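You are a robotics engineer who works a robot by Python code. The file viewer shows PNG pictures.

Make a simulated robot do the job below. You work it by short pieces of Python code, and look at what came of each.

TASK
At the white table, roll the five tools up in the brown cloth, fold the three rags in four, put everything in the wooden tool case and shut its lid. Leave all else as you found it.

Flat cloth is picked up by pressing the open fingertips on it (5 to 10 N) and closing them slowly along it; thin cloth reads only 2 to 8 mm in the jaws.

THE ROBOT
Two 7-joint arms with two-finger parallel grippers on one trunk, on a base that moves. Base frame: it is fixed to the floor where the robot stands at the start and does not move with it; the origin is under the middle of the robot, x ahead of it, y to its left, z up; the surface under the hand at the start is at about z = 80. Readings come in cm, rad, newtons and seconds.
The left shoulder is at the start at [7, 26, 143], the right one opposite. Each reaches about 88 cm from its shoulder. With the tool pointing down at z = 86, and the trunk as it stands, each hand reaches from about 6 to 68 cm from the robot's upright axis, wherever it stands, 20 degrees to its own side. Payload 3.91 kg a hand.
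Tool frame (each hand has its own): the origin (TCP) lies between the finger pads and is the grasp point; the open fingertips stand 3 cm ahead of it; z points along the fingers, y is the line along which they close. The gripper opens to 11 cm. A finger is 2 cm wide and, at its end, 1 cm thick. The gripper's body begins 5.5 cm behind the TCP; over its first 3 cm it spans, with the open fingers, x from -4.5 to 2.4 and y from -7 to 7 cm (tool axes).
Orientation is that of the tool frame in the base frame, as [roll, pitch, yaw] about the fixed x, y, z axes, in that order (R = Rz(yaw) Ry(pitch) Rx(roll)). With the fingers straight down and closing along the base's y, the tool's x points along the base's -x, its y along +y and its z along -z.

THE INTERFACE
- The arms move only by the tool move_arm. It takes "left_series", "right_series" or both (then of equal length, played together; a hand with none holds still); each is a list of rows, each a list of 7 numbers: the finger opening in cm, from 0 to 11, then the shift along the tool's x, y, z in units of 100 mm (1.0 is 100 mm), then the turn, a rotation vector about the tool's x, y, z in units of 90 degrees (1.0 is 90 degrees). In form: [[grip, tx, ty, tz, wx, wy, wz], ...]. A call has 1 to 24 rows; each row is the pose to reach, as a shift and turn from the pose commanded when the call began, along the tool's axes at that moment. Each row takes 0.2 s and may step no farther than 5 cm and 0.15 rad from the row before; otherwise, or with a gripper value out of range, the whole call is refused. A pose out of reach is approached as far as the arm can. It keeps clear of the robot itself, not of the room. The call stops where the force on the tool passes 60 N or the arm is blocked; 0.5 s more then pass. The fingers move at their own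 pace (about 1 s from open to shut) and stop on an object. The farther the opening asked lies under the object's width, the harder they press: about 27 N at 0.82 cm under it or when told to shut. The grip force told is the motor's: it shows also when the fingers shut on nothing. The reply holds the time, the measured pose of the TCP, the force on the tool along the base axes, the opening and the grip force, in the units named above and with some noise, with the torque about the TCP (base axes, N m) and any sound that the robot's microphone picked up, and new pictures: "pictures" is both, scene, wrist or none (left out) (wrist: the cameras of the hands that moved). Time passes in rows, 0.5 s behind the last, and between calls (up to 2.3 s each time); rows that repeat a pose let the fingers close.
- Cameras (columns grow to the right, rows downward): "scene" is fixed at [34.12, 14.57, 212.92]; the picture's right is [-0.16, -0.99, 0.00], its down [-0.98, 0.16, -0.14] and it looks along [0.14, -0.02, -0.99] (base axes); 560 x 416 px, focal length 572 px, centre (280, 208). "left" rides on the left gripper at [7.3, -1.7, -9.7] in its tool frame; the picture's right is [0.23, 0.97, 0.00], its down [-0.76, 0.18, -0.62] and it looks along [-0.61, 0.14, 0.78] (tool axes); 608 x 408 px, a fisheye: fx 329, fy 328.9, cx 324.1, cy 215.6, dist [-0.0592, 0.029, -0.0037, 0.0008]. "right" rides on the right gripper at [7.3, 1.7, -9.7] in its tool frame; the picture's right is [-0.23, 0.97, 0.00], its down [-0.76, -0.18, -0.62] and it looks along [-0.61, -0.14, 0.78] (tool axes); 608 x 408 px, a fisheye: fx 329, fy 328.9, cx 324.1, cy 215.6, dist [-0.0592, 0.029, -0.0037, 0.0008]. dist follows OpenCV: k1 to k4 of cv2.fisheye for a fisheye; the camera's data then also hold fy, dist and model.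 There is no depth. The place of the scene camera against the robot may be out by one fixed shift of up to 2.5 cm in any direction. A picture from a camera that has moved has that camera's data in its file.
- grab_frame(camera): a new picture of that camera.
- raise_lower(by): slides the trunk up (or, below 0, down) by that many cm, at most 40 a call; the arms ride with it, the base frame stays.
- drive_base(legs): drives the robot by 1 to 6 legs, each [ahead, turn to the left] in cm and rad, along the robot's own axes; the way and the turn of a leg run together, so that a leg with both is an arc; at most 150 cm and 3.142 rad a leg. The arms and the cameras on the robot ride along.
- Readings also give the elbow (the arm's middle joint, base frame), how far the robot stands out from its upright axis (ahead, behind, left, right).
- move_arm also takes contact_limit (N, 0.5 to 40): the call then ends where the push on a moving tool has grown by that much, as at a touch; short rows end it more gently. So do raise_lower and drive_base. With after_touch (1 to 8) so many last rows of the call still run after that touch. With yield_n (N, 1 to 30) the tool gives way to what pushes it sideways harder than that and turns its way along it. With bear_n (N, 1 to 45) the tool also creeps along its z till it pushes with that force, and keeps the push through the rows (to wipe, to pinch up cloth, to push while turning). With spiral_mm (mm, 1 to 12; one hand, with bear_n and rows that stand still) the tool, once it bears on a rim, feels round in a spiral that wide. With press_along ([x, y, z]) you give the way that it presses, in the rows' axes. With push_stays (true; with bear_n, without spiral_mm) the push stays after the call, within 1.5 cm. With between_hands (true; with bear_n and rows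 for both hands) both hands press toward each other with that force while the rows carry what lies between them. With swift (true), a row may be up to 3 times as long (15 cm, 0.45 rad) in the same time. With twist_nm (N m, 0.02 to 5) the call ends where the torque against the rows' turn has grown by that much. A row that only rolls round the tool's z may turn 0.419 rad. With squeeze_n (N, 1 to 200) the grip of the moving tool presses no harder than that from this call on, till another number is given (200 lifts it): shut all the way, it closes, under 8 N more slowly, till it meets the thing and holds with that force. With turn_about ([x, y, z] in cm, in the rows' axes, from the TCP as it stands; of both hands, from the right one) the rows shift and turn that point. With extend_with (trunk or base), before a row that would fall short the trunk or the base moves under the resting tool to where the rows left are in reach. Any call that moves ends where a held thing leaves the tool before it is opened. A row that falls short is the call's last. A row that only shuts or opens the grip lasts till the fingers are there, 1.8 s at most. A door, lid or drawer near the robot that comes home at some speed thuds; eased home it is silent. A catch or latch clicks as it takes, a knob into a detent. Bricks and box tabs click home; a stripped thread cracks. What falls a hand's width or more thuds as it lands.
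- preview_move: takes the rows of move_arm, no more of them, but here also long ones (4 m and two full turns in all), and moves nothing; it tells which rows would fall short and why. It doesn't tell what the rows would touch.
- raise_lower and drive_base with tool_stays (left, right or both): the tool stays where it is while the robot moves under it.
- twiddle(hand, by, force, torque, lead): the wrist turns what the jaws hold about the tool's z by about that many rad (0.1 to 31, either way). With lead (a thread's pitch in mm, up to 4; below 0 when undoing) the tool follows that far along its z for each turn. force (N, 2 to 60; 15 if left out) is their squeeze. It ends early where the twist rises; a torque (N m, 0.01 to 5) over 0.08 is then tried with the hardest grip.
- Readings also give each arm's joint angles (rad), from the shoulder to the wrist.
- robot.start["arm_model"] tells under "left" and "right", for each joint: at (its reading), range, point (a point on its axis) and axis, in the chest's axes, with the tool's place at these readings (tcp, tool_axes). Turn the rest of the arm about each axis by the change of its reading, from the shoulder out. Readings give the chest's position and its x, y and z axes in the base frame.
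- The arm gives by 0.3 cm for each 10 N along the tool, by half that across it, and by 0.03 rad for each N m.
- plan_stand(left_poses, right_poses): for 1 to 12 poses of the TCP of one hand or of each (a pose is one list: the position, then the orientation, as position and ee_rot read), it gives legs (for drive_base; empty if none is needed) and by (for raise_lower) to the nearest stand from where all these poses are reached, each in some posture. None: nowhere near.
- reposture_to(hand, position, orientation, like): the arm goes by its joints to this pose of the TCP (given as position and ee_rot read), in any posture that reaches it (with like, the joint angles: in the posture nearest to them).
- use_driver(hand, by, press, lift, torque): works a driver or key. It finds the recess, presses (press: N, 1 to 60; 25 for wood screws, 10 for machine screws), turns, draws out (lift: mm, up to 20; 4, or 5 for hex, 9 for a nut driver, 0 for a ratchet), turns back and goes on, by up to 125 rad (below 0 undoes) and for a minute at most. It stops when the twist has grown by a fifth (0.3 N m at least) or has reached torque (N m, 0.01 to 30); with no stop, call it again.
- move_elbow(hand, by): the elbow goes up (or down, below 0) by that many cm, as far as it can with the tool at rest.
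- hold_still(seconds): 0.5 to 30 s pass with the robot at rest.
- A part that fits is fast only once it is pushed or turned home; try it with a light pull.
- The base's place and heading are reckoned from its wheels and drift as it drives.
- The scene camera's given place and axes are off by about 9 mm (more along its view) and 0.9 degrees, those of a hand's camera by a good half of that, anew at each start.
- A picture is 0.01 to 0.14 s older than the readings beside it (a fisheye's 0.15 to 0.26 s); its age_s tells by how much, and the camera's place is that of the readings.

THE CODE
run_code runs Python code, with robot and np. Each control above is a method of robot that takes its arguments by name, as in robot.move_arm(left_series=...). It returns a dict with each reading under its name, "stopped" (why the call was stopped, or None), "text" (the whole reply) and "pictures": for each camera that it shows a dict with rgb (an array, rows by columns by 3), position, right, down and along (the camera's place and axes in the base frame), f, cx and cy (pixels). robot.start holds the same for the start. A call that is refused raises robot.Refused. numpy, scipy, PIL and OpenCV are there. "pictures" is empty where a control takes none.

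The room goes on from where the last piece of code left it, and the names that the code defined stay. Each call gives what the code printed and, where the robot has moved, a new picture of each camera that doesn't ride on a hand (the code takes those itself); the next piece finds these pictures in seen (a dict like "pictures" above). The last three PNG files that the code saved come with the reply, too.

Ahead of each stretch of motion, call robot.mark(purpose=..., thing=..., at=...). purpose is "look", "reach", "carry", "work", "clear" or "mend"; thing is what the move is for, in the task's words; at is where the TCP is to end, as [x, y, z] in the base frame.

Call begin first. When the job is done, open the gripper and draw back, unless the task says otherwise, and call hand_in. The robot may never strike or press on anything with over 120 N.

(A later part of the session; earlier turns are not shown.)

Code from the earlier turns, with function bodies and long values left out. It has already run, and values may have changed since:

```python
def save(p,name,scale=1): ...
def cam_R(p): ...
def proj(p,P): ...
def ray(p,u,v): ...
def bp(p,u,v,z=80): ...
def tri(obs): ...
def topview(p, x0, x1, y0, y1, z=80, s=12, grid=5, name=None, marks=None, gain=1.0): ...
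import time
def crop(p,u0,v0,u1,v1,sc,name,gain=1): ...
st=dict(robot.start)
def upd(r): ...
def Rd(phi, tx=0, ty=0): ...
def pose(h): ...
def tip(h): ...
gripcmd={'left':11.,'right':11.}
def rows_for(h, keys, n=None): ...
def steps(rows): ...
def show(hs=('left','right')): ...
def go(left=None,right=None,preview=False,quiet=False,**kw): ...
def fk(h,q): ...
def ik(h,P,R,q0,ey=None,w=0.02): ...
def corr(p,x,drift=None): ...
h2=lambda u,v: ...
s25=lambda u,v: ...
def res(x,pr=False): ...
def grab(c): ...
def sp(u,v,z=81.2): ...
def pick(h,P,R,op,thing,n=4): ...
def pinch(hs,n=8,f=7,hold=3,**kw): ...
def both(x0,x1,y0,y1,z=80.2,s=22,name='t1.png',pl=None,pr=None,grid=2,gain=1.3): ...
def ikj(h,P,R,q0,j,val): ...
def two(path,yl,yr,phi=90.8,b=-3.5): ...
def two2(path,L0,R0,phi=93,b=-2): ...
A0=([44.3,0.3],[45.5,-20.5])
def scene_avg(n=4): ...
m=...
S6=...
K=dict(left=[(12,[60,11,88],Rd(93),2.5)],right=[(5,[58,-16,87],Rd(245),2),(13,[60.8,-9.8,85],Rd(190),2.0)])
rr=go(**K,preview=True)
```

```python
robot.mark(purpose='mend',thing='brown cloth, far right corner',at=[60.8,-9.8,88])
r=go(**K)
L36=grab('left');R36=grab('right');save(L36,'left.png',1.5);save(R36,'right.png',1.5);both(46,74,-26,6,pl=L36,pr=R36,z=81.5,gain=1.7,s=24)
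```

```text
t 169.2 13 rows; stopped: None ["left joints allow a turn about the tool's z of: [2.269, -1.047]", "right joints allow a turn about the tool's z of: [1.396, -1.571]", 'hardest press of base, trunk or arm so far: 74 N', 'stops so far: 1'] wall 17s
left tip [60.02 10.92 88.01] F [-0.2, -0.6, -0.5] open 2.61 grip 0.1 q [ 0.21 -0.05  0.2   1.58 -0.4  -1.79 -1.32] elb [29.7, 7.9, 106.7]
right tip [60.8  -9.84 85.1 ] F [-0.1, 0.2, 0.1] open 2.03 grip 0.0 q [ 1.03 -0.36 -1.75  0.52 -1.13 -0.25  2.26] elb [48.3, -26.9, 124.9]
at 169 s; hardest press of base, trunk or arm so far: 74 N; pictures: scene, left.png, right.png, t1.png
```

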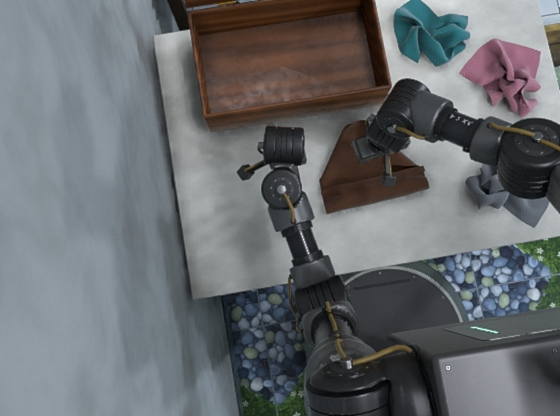

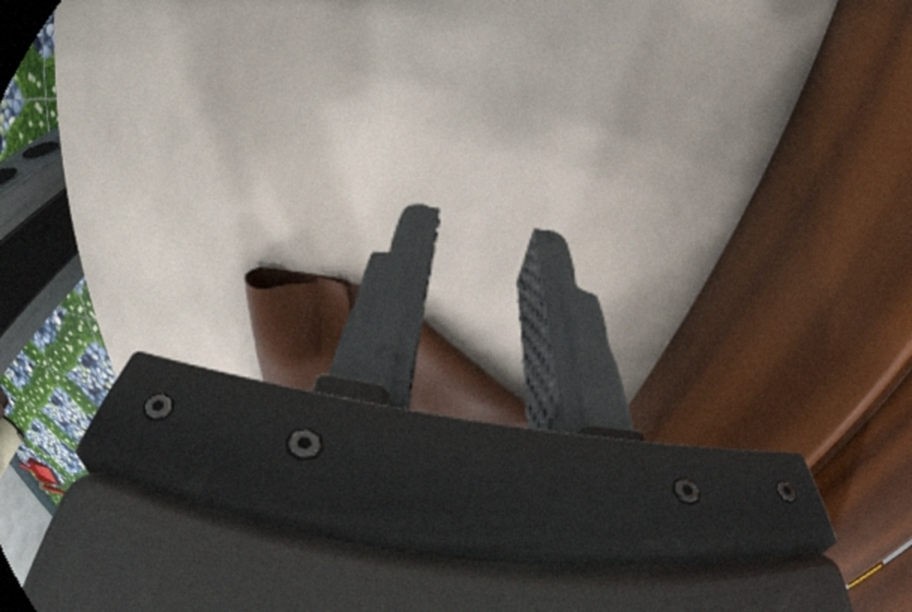

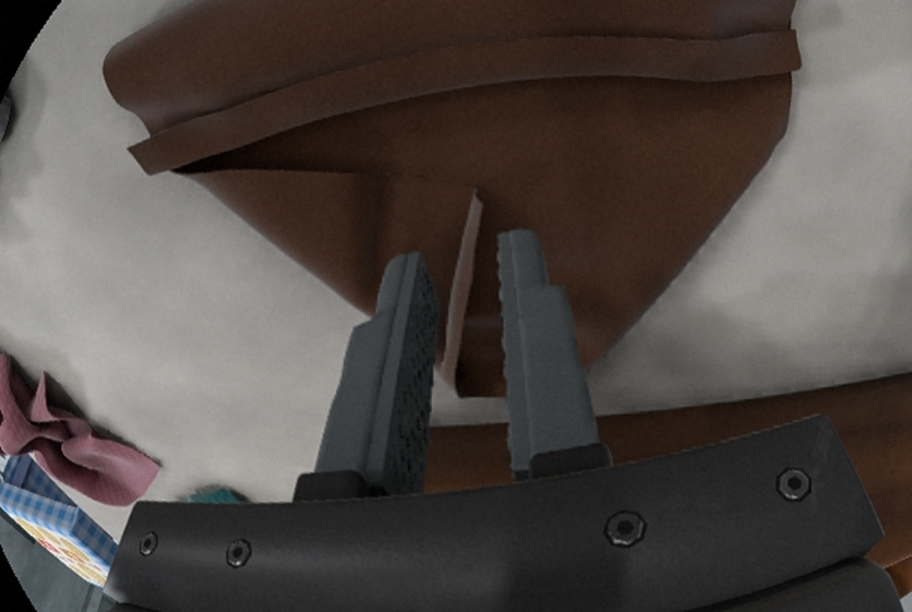

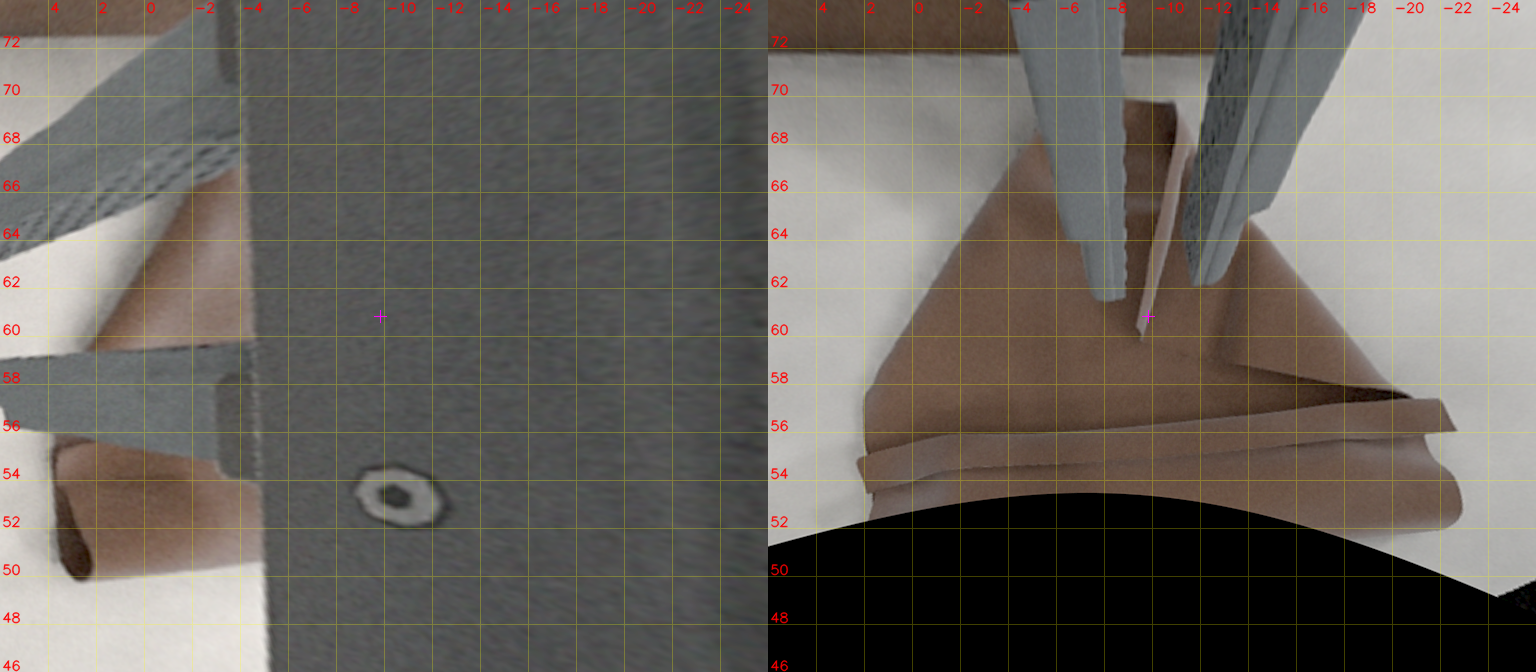

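```python
K=[(3,[61.4,-9.8,82.6],Rd(168),2.0),(6,[61.4,-9.8,80.6],None,2.0),(7,None,None,0),(8,None,None,0)]
rr=go(right=K,preview=True)
if 'every' in rr['text']:
    r=go(right=K);R37=grab('right');save(R37,'right.png',1.5)
    K=[(3,[61.8,-11,84],Rd(180),0),(8,[64,-15.5,86],Rd(222),0),(14,[67.3,-19.5,83],Rd(274,0,-2),0)]
    rr=go(right=K,preview=True)
```

```text
10 rows [(np.float64(0.77), np.float64(0.135))] right hand would fall short: row 2, 3, 4, 5, 6, 7, 8, 9, 10 (row 2: the arm would meet the robot's body; short by 0.3 cm and 0.052 rad; the last pose is in reach with the trunk moved by -10.0 cm; with extend_with the robot looks for a place from which the rows are in reach)
at 169 s; hardest press of base, trunk or arm so far: 74 N; pictures: scene
```

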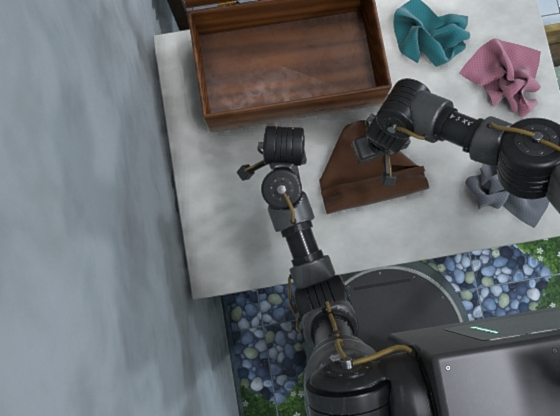

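```python
for a,b in[(0,6),(0,10),(8,6),(10,10),(15,0)]:
    K=[(3,[61.4,-9.8,82.6],Rd(170,a,b),2.0),(6,[61.4,-9.8,80.65],None,2.0),(9,[61.8,-11,84],Rd(180,a,b),0),(14,[64,-15.5,86],Rd(222,a,b/2),0),(20,[67.3,-19.5,83],Rd(274,a,0),0)]
    try: print(a,b,end=' ');rr=go(right=K,preview=True)
    except Exception as e: print(e)
```

```text
0 6 too many rows 25
0 10 too many rows 25
8 6 too many rows 25
10 10 too many rows 26
15 0 too many rows 27
at 169 s; hardest press of base, trunk or arm so far: 74 N; pictures: none, as the robot has not moved
```

```python
for a,b in[(0,6),(0,10),(8,6),(10,10),(15,0)]:
    K=[(4,[61.4,-9.8,82.6],Rd(170,a,b),2.0),(6,[61.4,-9.8,80.65],None,2.0),(8,[61.8,-11,84],Rd(180,a,b),0),(14,[64,-15.5,86],Rd(222,a,b/2),0),(21,[67.3,-19.5,83],Rd(274,a,0),0)]
    try: print(a,b,end=' ');rr=go(right=K,preview=True)
    except Exception as e: print(e)
```

```text
0 6 23 rows [(np.float64(2.03), np.float64(0.141))] every row is in reach
0 10 23 rows [(np.float64(2.03), np.float64(0.142))] every row is in reach
8 6 23 rows [(np.float64(2.03), np.float64(0.142))] every row is in reach
10 10 23 rows [(np.float64(2.03), np.float64(0.143))] every row is in reach
15 0 23 rows [(np.float64(2.03), np.float64(0.141))] every row is in reach
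at 169 s; hardest press of base, trunk or arm so far: 74 N; pictures: scene
```

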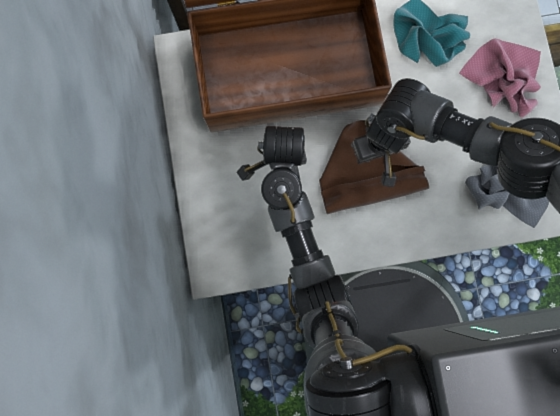

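```python
r=go(right=[(4,[61.4,-9.8,82.6],Rd(170,8,6),2.0),(6,[61.4,-9.8,80.65],None,2.0),(7,None,None,0),(8,None,None,0)])
R37=grab('right');save(R37,'c1.png',1.5)
if st['right_opening']>0.08:
    robot.mark(purpose='mend',thing='brown cloth, far right corner',at=[67,-19.6,86])
    r=go(right=[(2,[61.8,-11,84],Rd(180,8,6),0),(8,[64,-15.5,86.5],Rd(222,8,3),0),(15,[67.6,-19.8,83],Rd(274,10,0),0)])
    R38=grab('right');save(R38,'right.png',1.5);S6=scene_avg();topview(S6,42,74,-28,8,z=81,s=24,grid=2,name='t1.png',gain=1.6,marks=[tip('left'),tip('right')])
```

```text
t 171.7 8 rows; stopped: None ["right joints allow a turn about the tool's z of: [1.396, -6.283]", 'hardest press of base, trunk or arm so far: 74 N', 'stops so far: 1'] wall 11s
right tip [61.44 -9.8  80.62] F [0.0, 0.2, 0.0] open 0.18 grip 26.9 q [ 0.92 -0.22 -1.73  0.7  -0.88 -0.43  2.54] elb [47.8, -31.6, 120.8]
t 175.8 16 rows; stopped: None ["right joints allow a turn about the tool's z of: [4.014, -4.363]", 'hardest press of base, trunk or arm so far: 74 N', 'stops so far: 1'] wall 53s
right tip [ 67.55 -19.8   83.03] F [0.0, 0.4, -0.1] open 0.18 grip 26.5 q [ 1.15 -0.12 -2.13  0.86 -0.84 -0.18  1.03] elb [52.5, -35.6, 126.4]
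at 176 s; hardest press of base, trunk or arm so far: 74 N; pictures: scene, c1.png, right.png, t1.png
```

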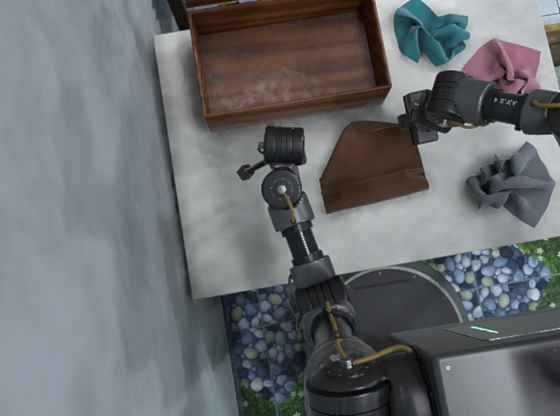

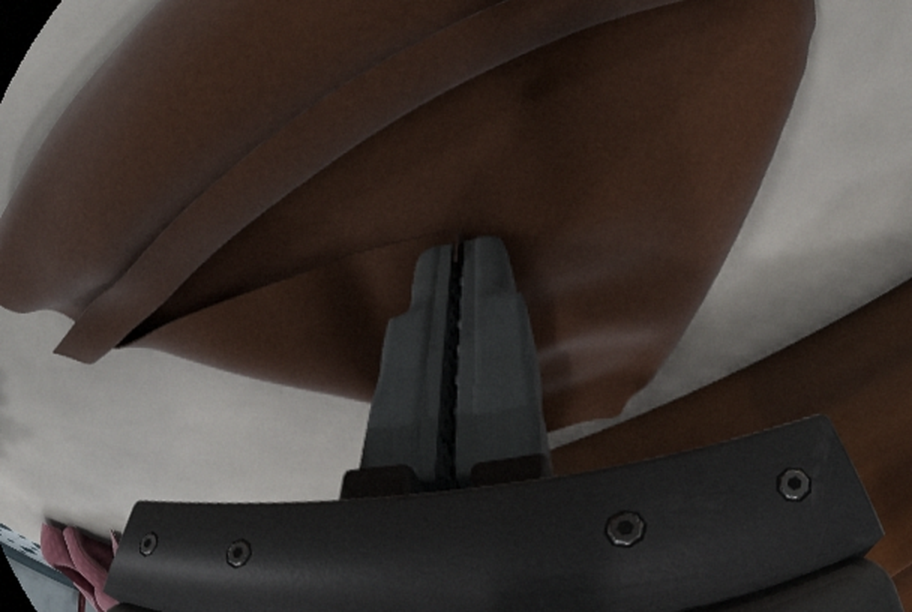

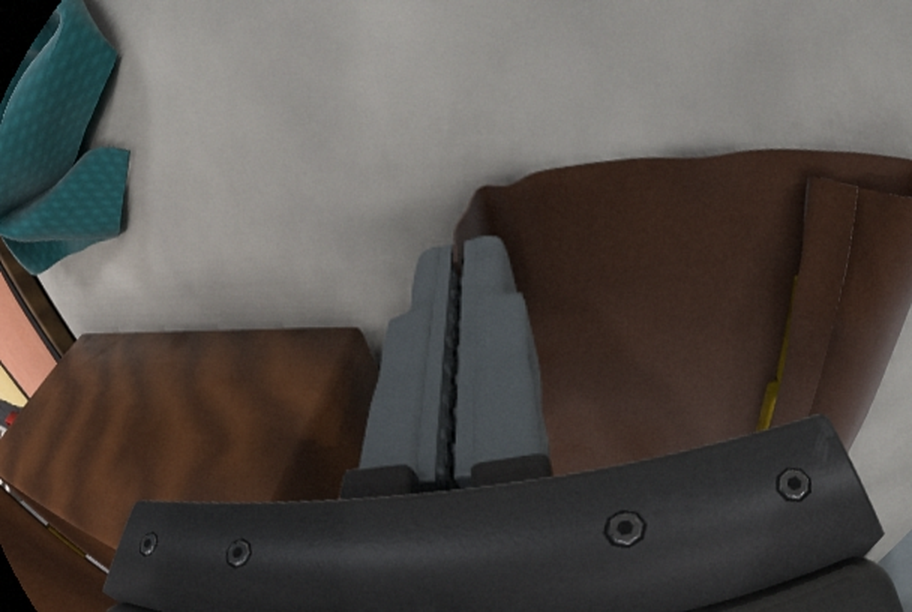

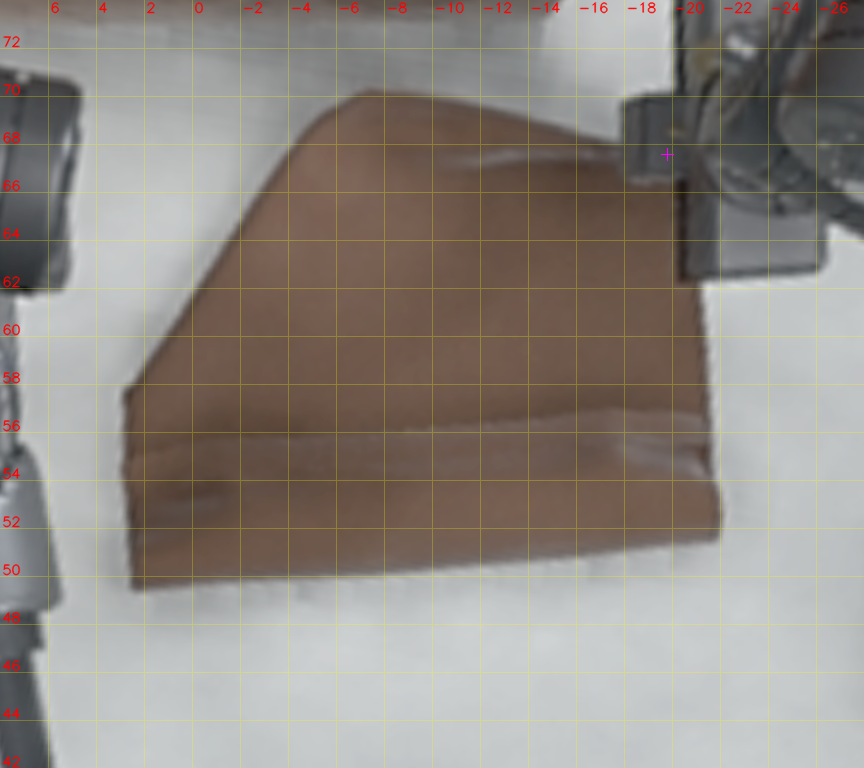

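```python
robot.mark(purpose='reach',thing='brown cloth, far left fold',at=[63.35,-2.1,86])
K=[(5,[62,4,86],Rd(120),2.7),(10,[63.35,-2.1,83],Rd(147.5),2.7)]
rr=go(left=K,preview=True)
if 'every' in rr['text']:
    r=go(left=K);L39=grab('left');save(L39,'left.png',1.5);topview(L39,50,74,-14,10,z=80.6,s=30,grid=2,name='t1.png',gain=1.6,marks=[tip('left')])
```

```text
10 rows [(np.float64(1.68), np.float64(0.114))] every row is in reach
t 178.2 10 rows; stopped: None ["left joints allow a turn about the tool's z of: [5.236, -1.396]", 'hardest press of base, trunk or arm so far: 74 N', 'stops so far: 1'] wall 22s
left tip [63.36 -2.04 82.94] F [-0.1, 0.1, -0.2] open 2.61 grip 0.0 q [ 0.31 -0.08 -0.26  1.24  0.1  -1.57 -0.39] elb [33.5, 5.3, 108.2]
at 178 s; hardest press of base, trunk or arm so far: 74 N; pictures: scene, left.png, t1.png
```

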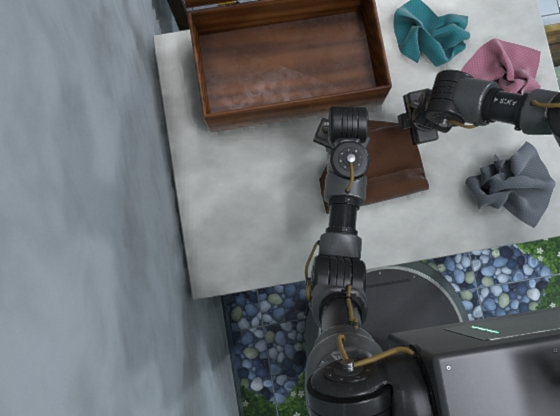

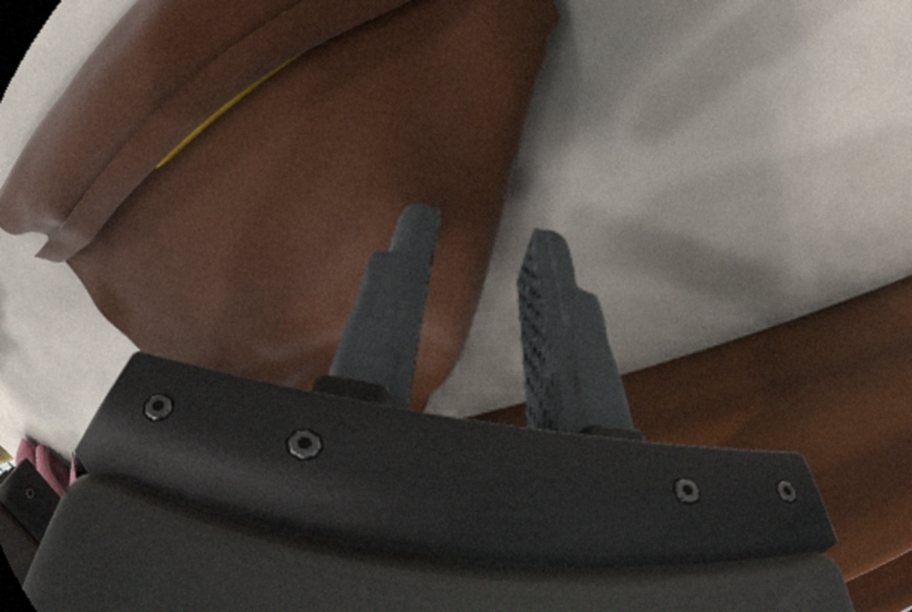

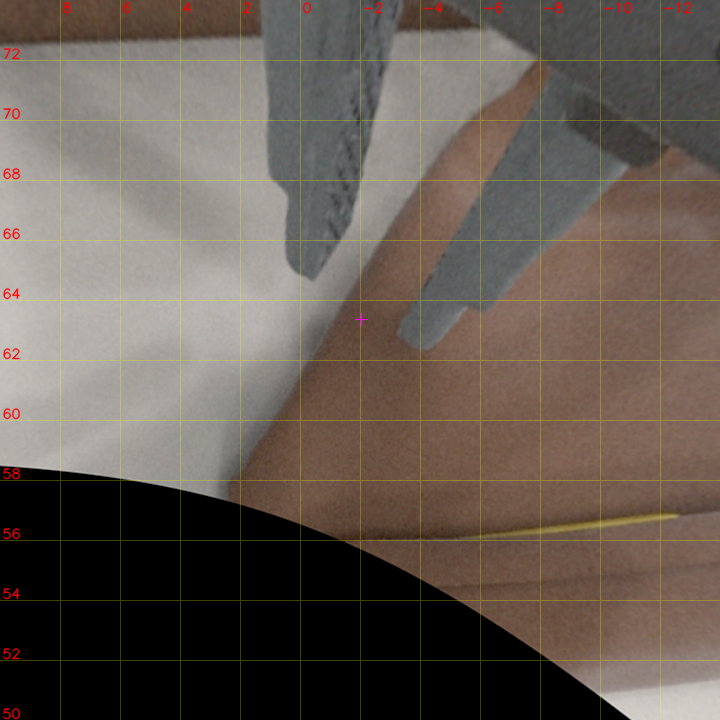

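```python
def pinch(hs,f=7,hold=2,**kw):
    a={};g0=max(gripcmd[h] for h in hs);n=max(2,int(round((g0-1.3)/0.45)))
    for h in hs:
        g=gripcmd[h]
        a[h+'_series']=[[g,0,0,0,0,0,0]]*hold+[[float(v),0,0,0,0,0,0] for v in np.linspace(g,1.3,n+1)[1:]]+[[0,0,0,0,0,0,0]]*2
        gripcmd[h]=0
    t0=time.time();r=upd(robot.move_arm(**a,bear_n=f,**kw))
    print('t',st['time'],r['stopped'],[l for l in r['text'].split('\n') if not l.startswith(('left_','right_','chest','stands','trunk','robot x','time','left joints','right joints','hardest','stops so'))],'wall %.0f'%(time.time()-t0));show(hs);return r
r=go(left=[(3,[63.35,-2.1,80.4],Rd(147.5),2.7)],quiet=True)
r=pinch(['left'],f=6)
L40=grab('left');save(L40,'left.png',1.5)
KL=[(3,[62.3,-2.1,83.6],Rd(140),0),(6,[59.5,-2.1,86.6],Rd(125),0),(9,[55.5,-2.2,87.6],Rd(105),0),(12,[52,-2.3,86.6],Rd(90),0),(15,[50.2,-2.4,84.2],Rd(78),0),(17,[50,-2.4,83.3],Rd(75),0)]
KR=[(3,[67.0,-19.8,87],Rd(274,10),0),(6,[63,-19.9,91.2],Rd(274,9),0),(9,[56.5,-20.1,93.2],Rd(274,7),0),(12,[50.3,-20.3,91.2],Rd(274,5),0),(15,[46.5,-20.5,86],Rd(274,3),0),(17,[46,-20.5,81.3],Rd(274,2),0)]
rr=go(left=KL,right=KR,preview=True)
```

```text
t 179.3 3 rows; stopped: None ["left joints allow a turn about the tool's z of: [5.236, -0.698]", 'hardest press of base, trunk or arm so far: 74 N', 'stops so far: 1'] wall 8s
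t 181.9 None [] wall 20
left tip [63.37 -2.27 80.13] F [-0.1, -1.2, 4.2] open 0.19 grip 26.7 q [ 0.32 -0.09 -0.24  1.14  0.08 -1.47 -0.4 ] elb [33.7, 4.9, 108.3]
17 rows [(np.float64(1.48), np.float64(0.124)), (np.float64(2.63), np.float64(0.012))] every row is in reach
at 182 s; hardest press of base, trunk or arm so far: 74 N; pictures: scene, left.png
```

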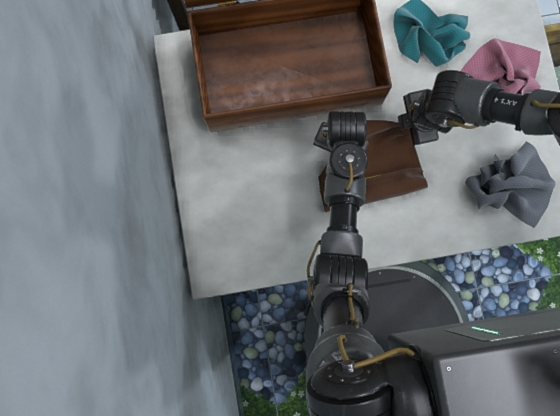

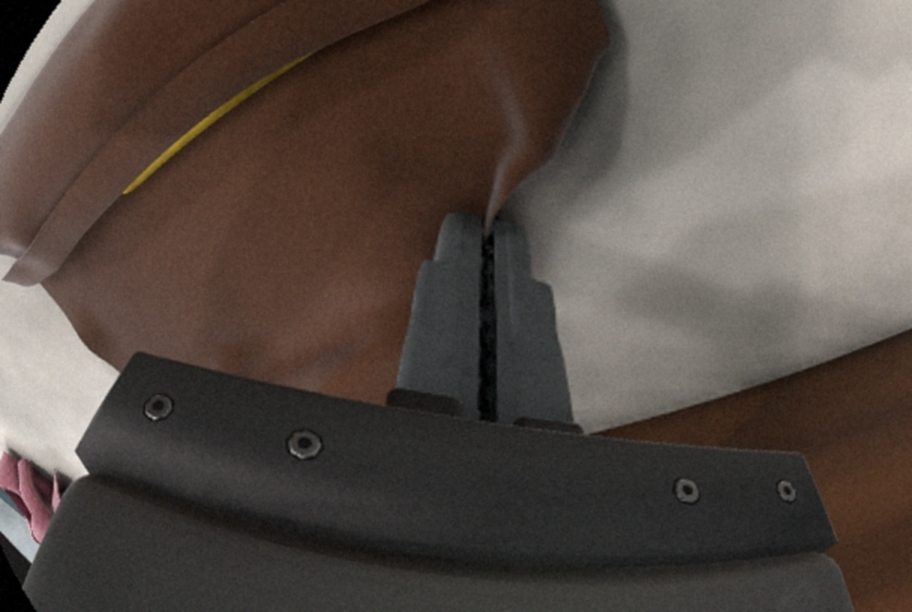

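```python
robot.mark(purpose='work',thing='brown cloth, round the tools',at=[48,-11,85])
r=go(left=KL,right=KR)
L41=grab('left');R41=grab('right');save(L41,'left.png',1.5);save(R41,'right.png',1.5)
S6=scene_avg();topview(S6,38,70,-28,8,z=82,s=24,grid=2,name='t1.png',gain=1.6,marks=[tip('left'),tip('right')])
```

```text
t 185.7 17 rows; stopped: None ["left joints allow a turn about the tool's z of: [2.269, -5.411]", "right joints allow a turn about the tool's z of: [2.094, -4.712]", 'hardest press of base, trunk or arm so far: 74 N', 'stops so far: 1'] wall 46s
left tip [49.94 -2.26 83.01] F [0.2, -0.7, -0.2] open 0.19 grip 27.2 q [-0.04 -0.04 -0.2   1.69 -0.44 -1.67 -1.2 ] elb [20.7, 6.9, 105.1]
right tip [ 45.99 -20.51  81.35] F [-0.1, 0.2, 0.0] open 0.18 grip 27.1 q [ 1.04  0.   -2.11  1.52 -1.   -0.53  1.44] elb [51.1, -40.4, 122.7]
at 186 s; hardest press of base, trunk or arm so far: 74 N; pictures: scene, left.png, right.png, t1.png
```

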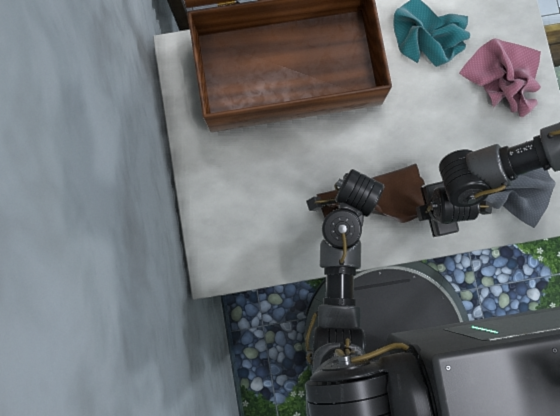

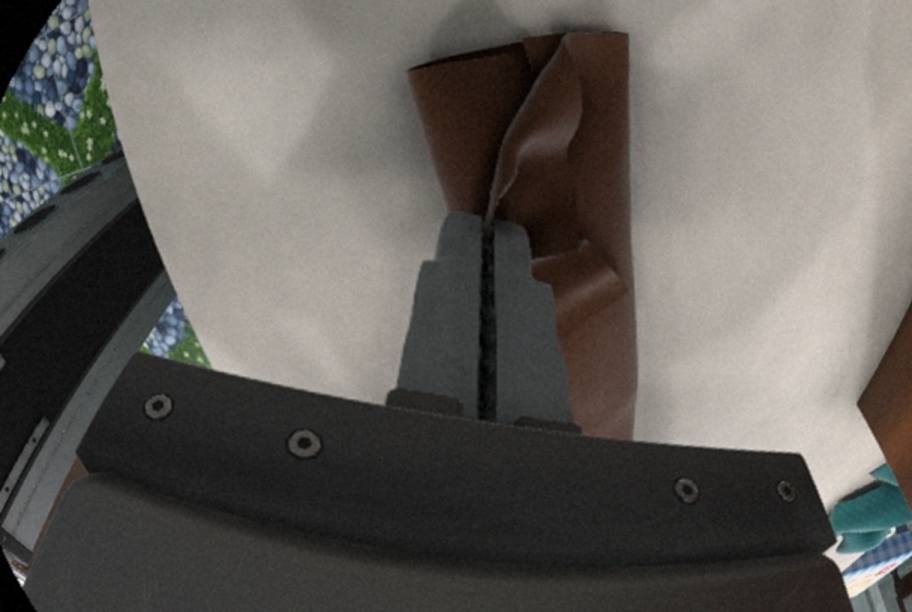

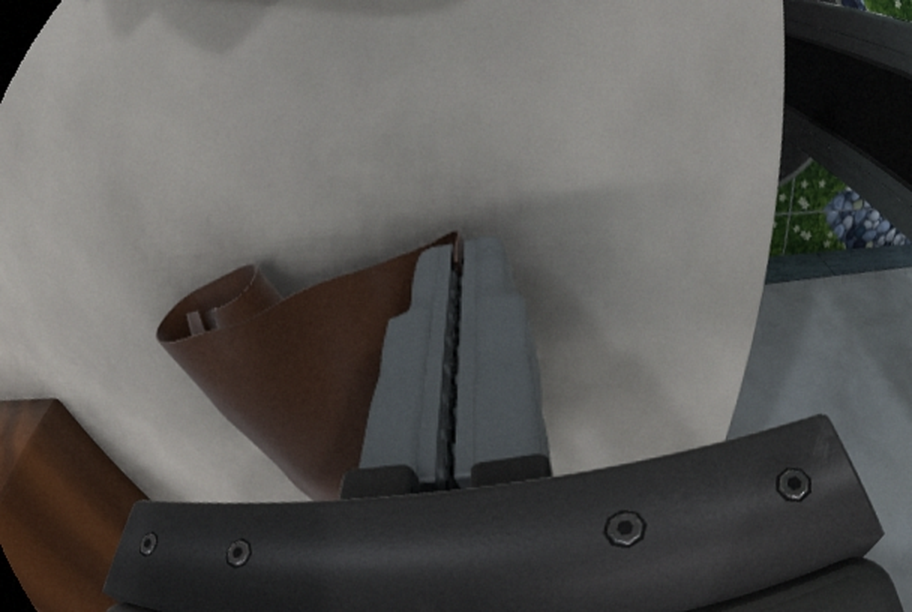

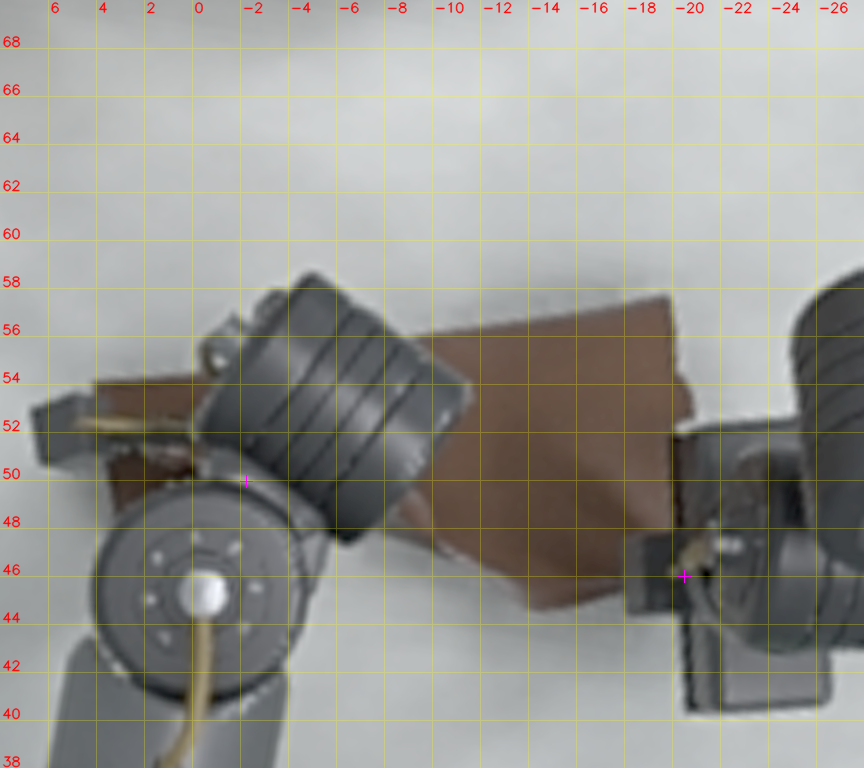

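```python
robot.mark(purpose='mend',thing='brown cloth, left corner',at=[51,-3,90.5])
r=go(left=[(1,None,None,1.6),(2,[49.8,-2.2,83.3],None,1.8),(7,[50.5,-3,88],Rd(90),3.0)])
L42=grab('left');save(L42,'left.png',2);topview(L42,40,62,-20,10,z=82.3,s=34,grid=2,name='t1.png',gain=1.7,marks=[tip('left')])
```

```text
t 188.4 7 rows; stopped: None ["left joints allow a turn about the tool's z of: [0.873, -0.524]", 'hardest press of base, trunk or arm so far: 74 N', 'stops so far: 1'] wall 25s
left tip [50.48 -2.98 88.04] F [-0.5, -0.2, -0.2] open 3.09 grip 0.1 q [-0.02 -0.09 -0.2   1.83 -0.35 -1.84 -1.03] elb [21.2, 5.2, 105.3]
at 188 s; hardest press of base, trunk or arm so far: 74 N; pictures: scene, left.png, t1.png
```

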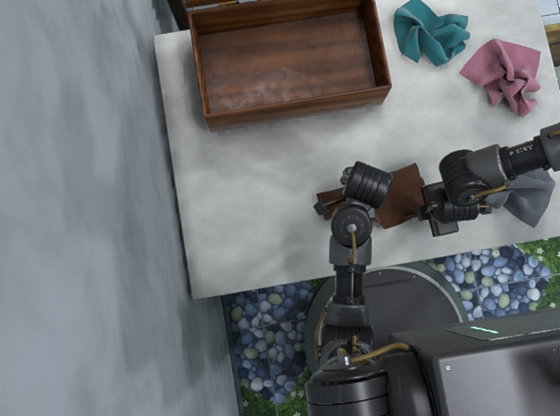

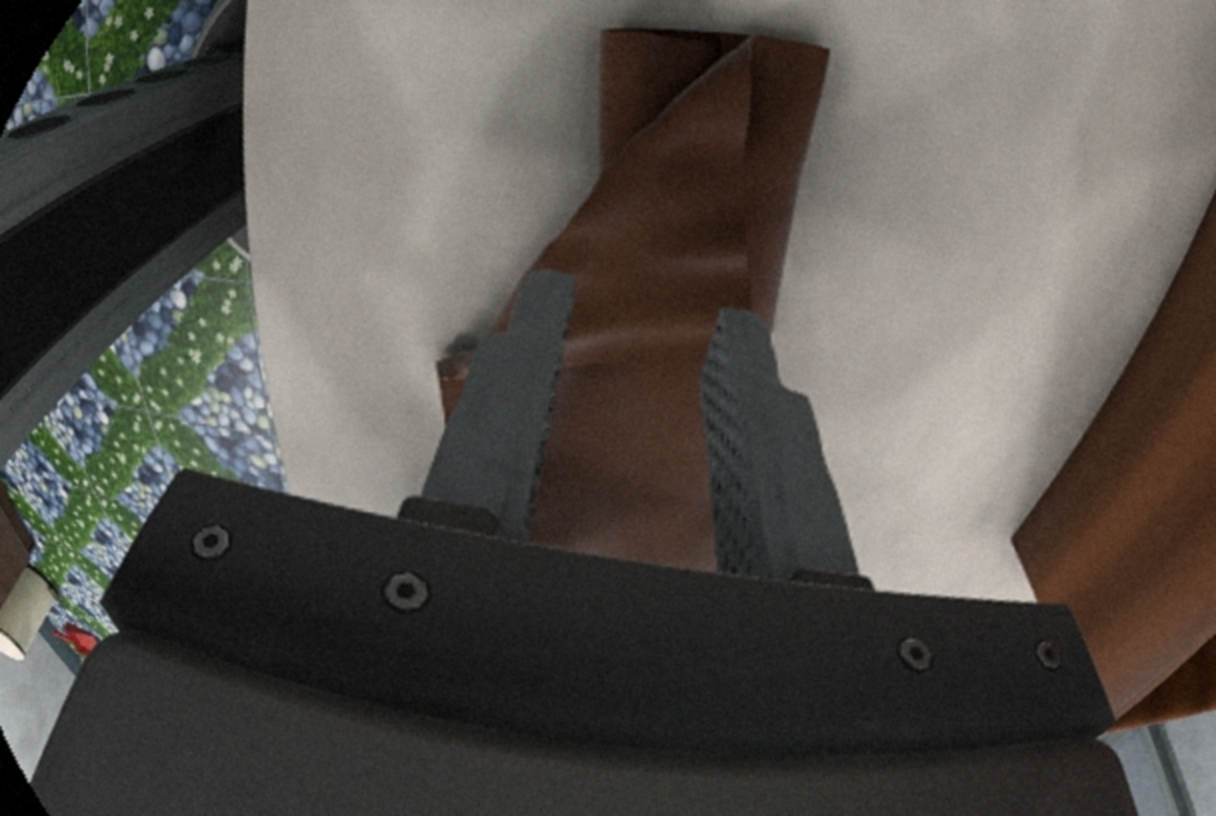

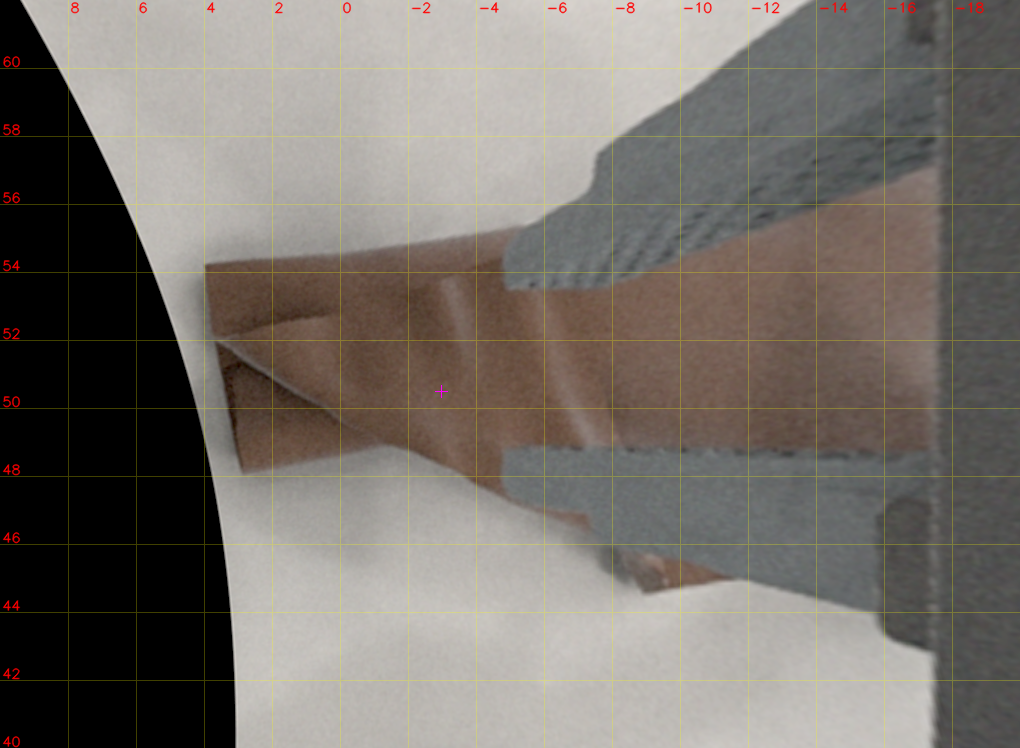

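```python
K=[(12,[52.8,-5.9,85.6],Rd(18),2.8)]
rr=go(left=K,preview=True)
if 'every' in rr['text']:
    r=go(left=K);L43=grab('left');save(L43,'left.png',2);topview(L43,42,62,-16,8,z=83,s=40,grid=2,name='t1.png',gain=1.8,marks=[tip('left')])
```

```text
12 rows [(np.float64(0.46), np.float64(0.131))] every row is in reach
t 191.5 12 rows; stopped: None ["left joints allow a turn about the tool's z of: [0.175, -6.283]", 'hardest press of base, trunk or arm so far: 74 N', 'stops so far: 1'] wall 28s
left tip [52.81 -5.91 85.58] F [-0.4, -0.2, -0.1] open 2.78 grip 0.1 q [ 0.08 -0.15 -0.13  1.61 -0.78 -1.77 -1.91] elb [25.0, 3.2, 106.0]
at 191 s; hardest press of base, trunk or arm so far: 74 N; pictures: scene, left.png, t1.png
```

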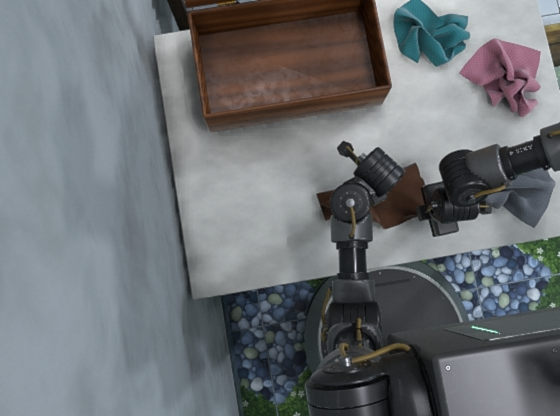

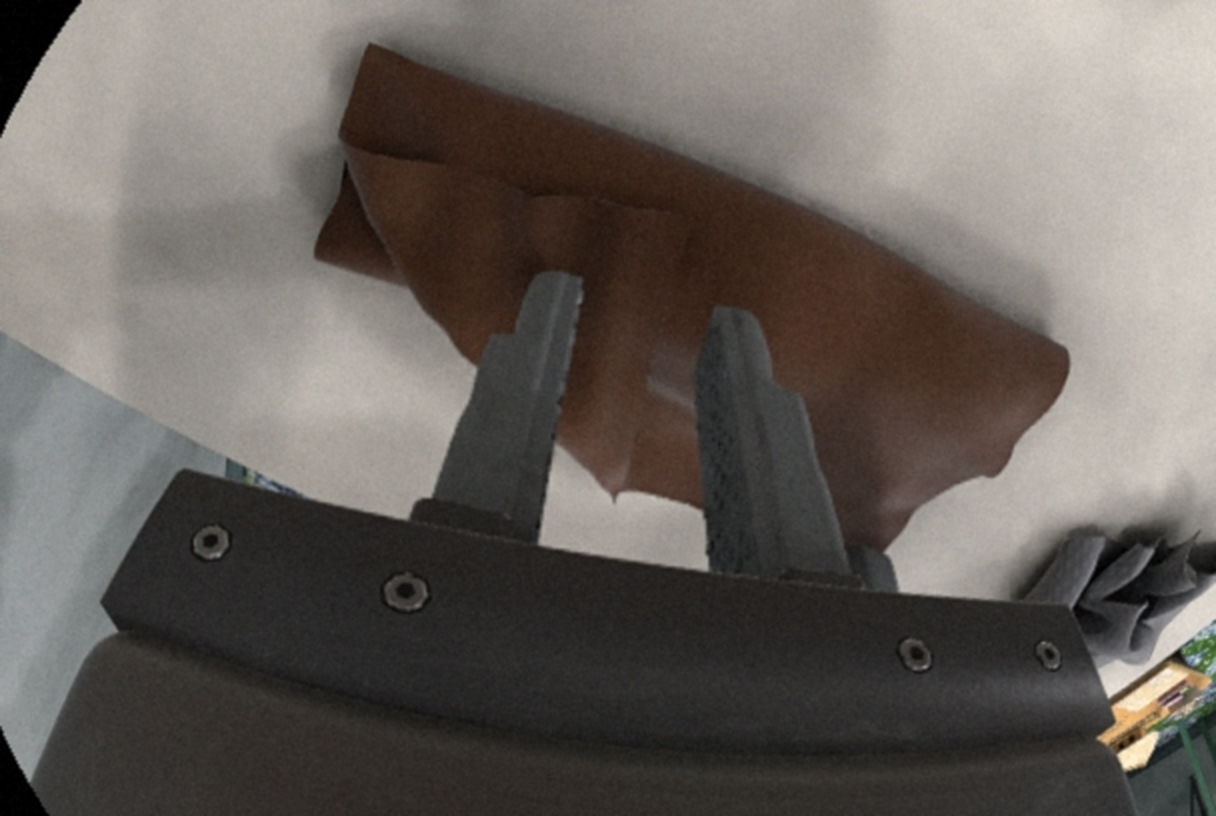

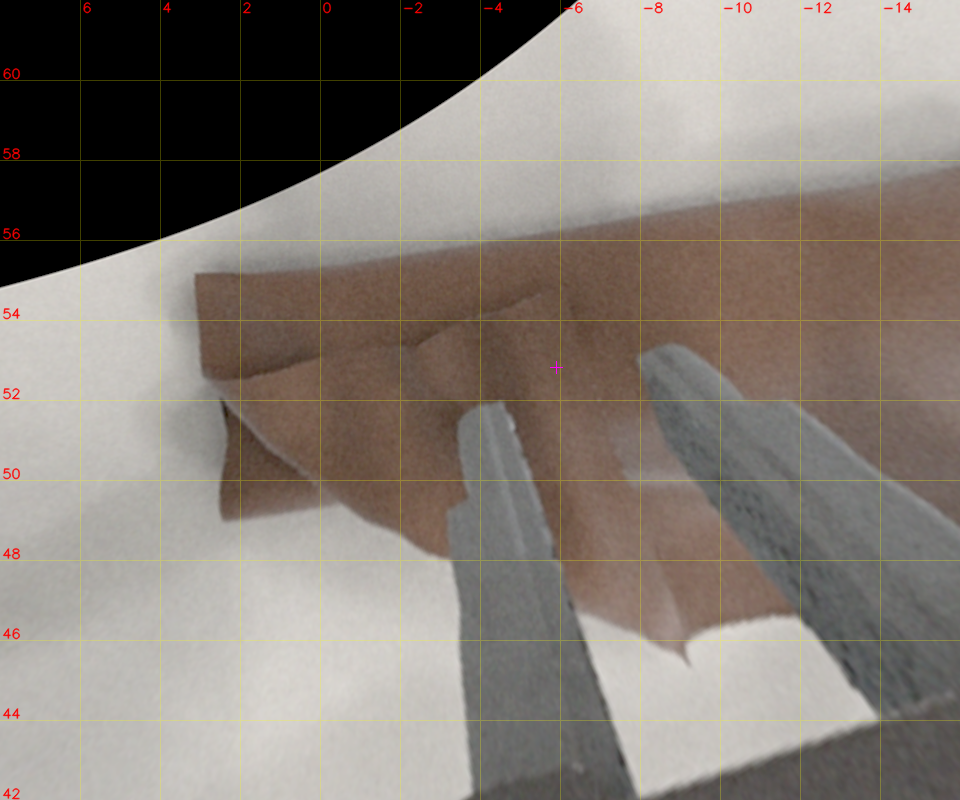

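```python
print(tri([(L43,527/2,195/2),(L42,747/2,250/2)]),tri([(L43,342/2,138/2),(L42,751/2,37/2)]),tri([(L43,371/2,45/2),(L42,829/2,49/2)]))
r=go(left=[(3,[52.8,-4.5,84.2],Rd(17),2.5),(9,[52.8,-4.5,81.8],None,2.5)],contact_limit=1.5)
L44=grab('left');save(L44,'c1.png',1.5)
```

```text
(array([53.44918637, -2.31438211, 83.48492389]), [np.float64(0.03), np.float64(0.03)]) (array([52.05763484,  3.42329981, 81.57755395]), [np.float64(0.2), np.float64(0.2)]) (array([54.5908659 ,  3.86576924, 80.82923465]), [np.float64(0.1), np.float64(0.1)])
t 193.9 9 rows; stopped: stopped in row 9 (left hand): the force on the tool changed by as much as was asked; the commanded pose now lies on the row's line, as far along as the tool got ["left joints allow a turn about the tool's z of: [1.571, -6.283]", 'hardest press of base, trunk or arm so far: 74 N', 'stops so far: 1', "stopped in row 9 (left hand): the force on the tool changed by as much as was asked; the commanded pose now lies on the row's line, as far along as the tool got"] wall 21s
left tip [52.8  -4.52 82.39] F [0.1, 0.0, -0.1] open 2.5 grip 0.1 q [ 0.09 -0.07 -0.16  1.52 -0.79 -1.65 -1.89] elb [25.4, 5.8, 105.7]
at 194 s; hardest press of base, trunk or arm so far: 74 N; pictures: scene, c1.png
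```

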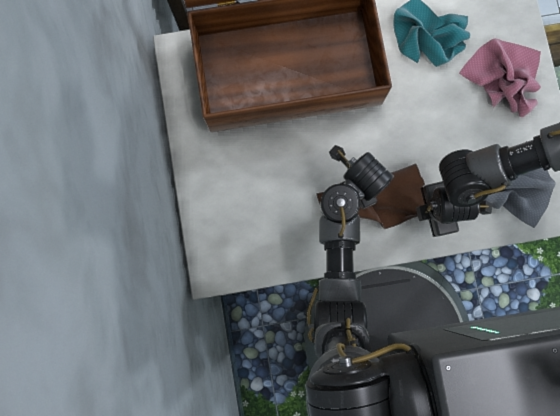

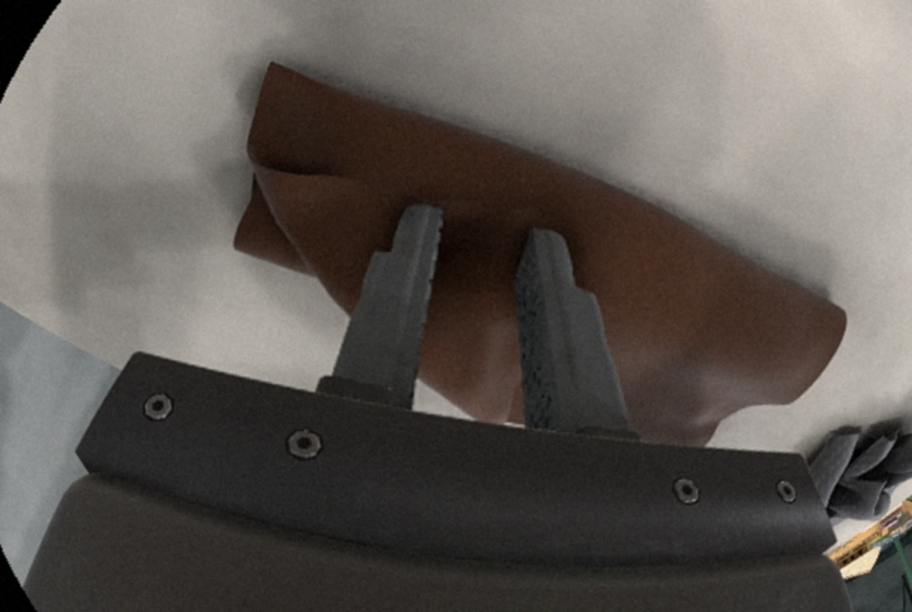

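```python
r=pinch(['left'],f=2,hold=1)
L45=grab('left');save(L45,'c1.png',1.5)
r=go(left=[(3,[52.3,-4.2,84.3],Rd(20),0)])
L46=grab('left');save(L46,'left.png',2)
```

```text
t 196.3 None [] wall 21
left tip [52.78 -4.51 81.94] F [0.4, 0.1, 2.1] open 0.14 grip 27.0 q [ 0.09 -0.06 -0.18  1.51 -0.78 -1.63 -1.88] elb [25.5, 6.2, 105.7]
t 197.5 3 rows; stopped: None ["left joints allow a turn about the tool's z of: [0.873, -6.283]", 'hardest press of base, trunk or arm so far: 74 N', 'stops so far: 1'] wall 14s
left tip [52.25 -4.18 84.24] F [-0.2, 0.1, -0.6] open 0.14 grip 27.2 q [ 0.05 -0.12 -0.1   1.61 -0.79 -1.72 -1.9 ] elb [24.1, 4.3, 105.7]
at 198 s; hardest press of base, trunk or arm so far: 74 N; pictures: scene, c1.png, left.png
```

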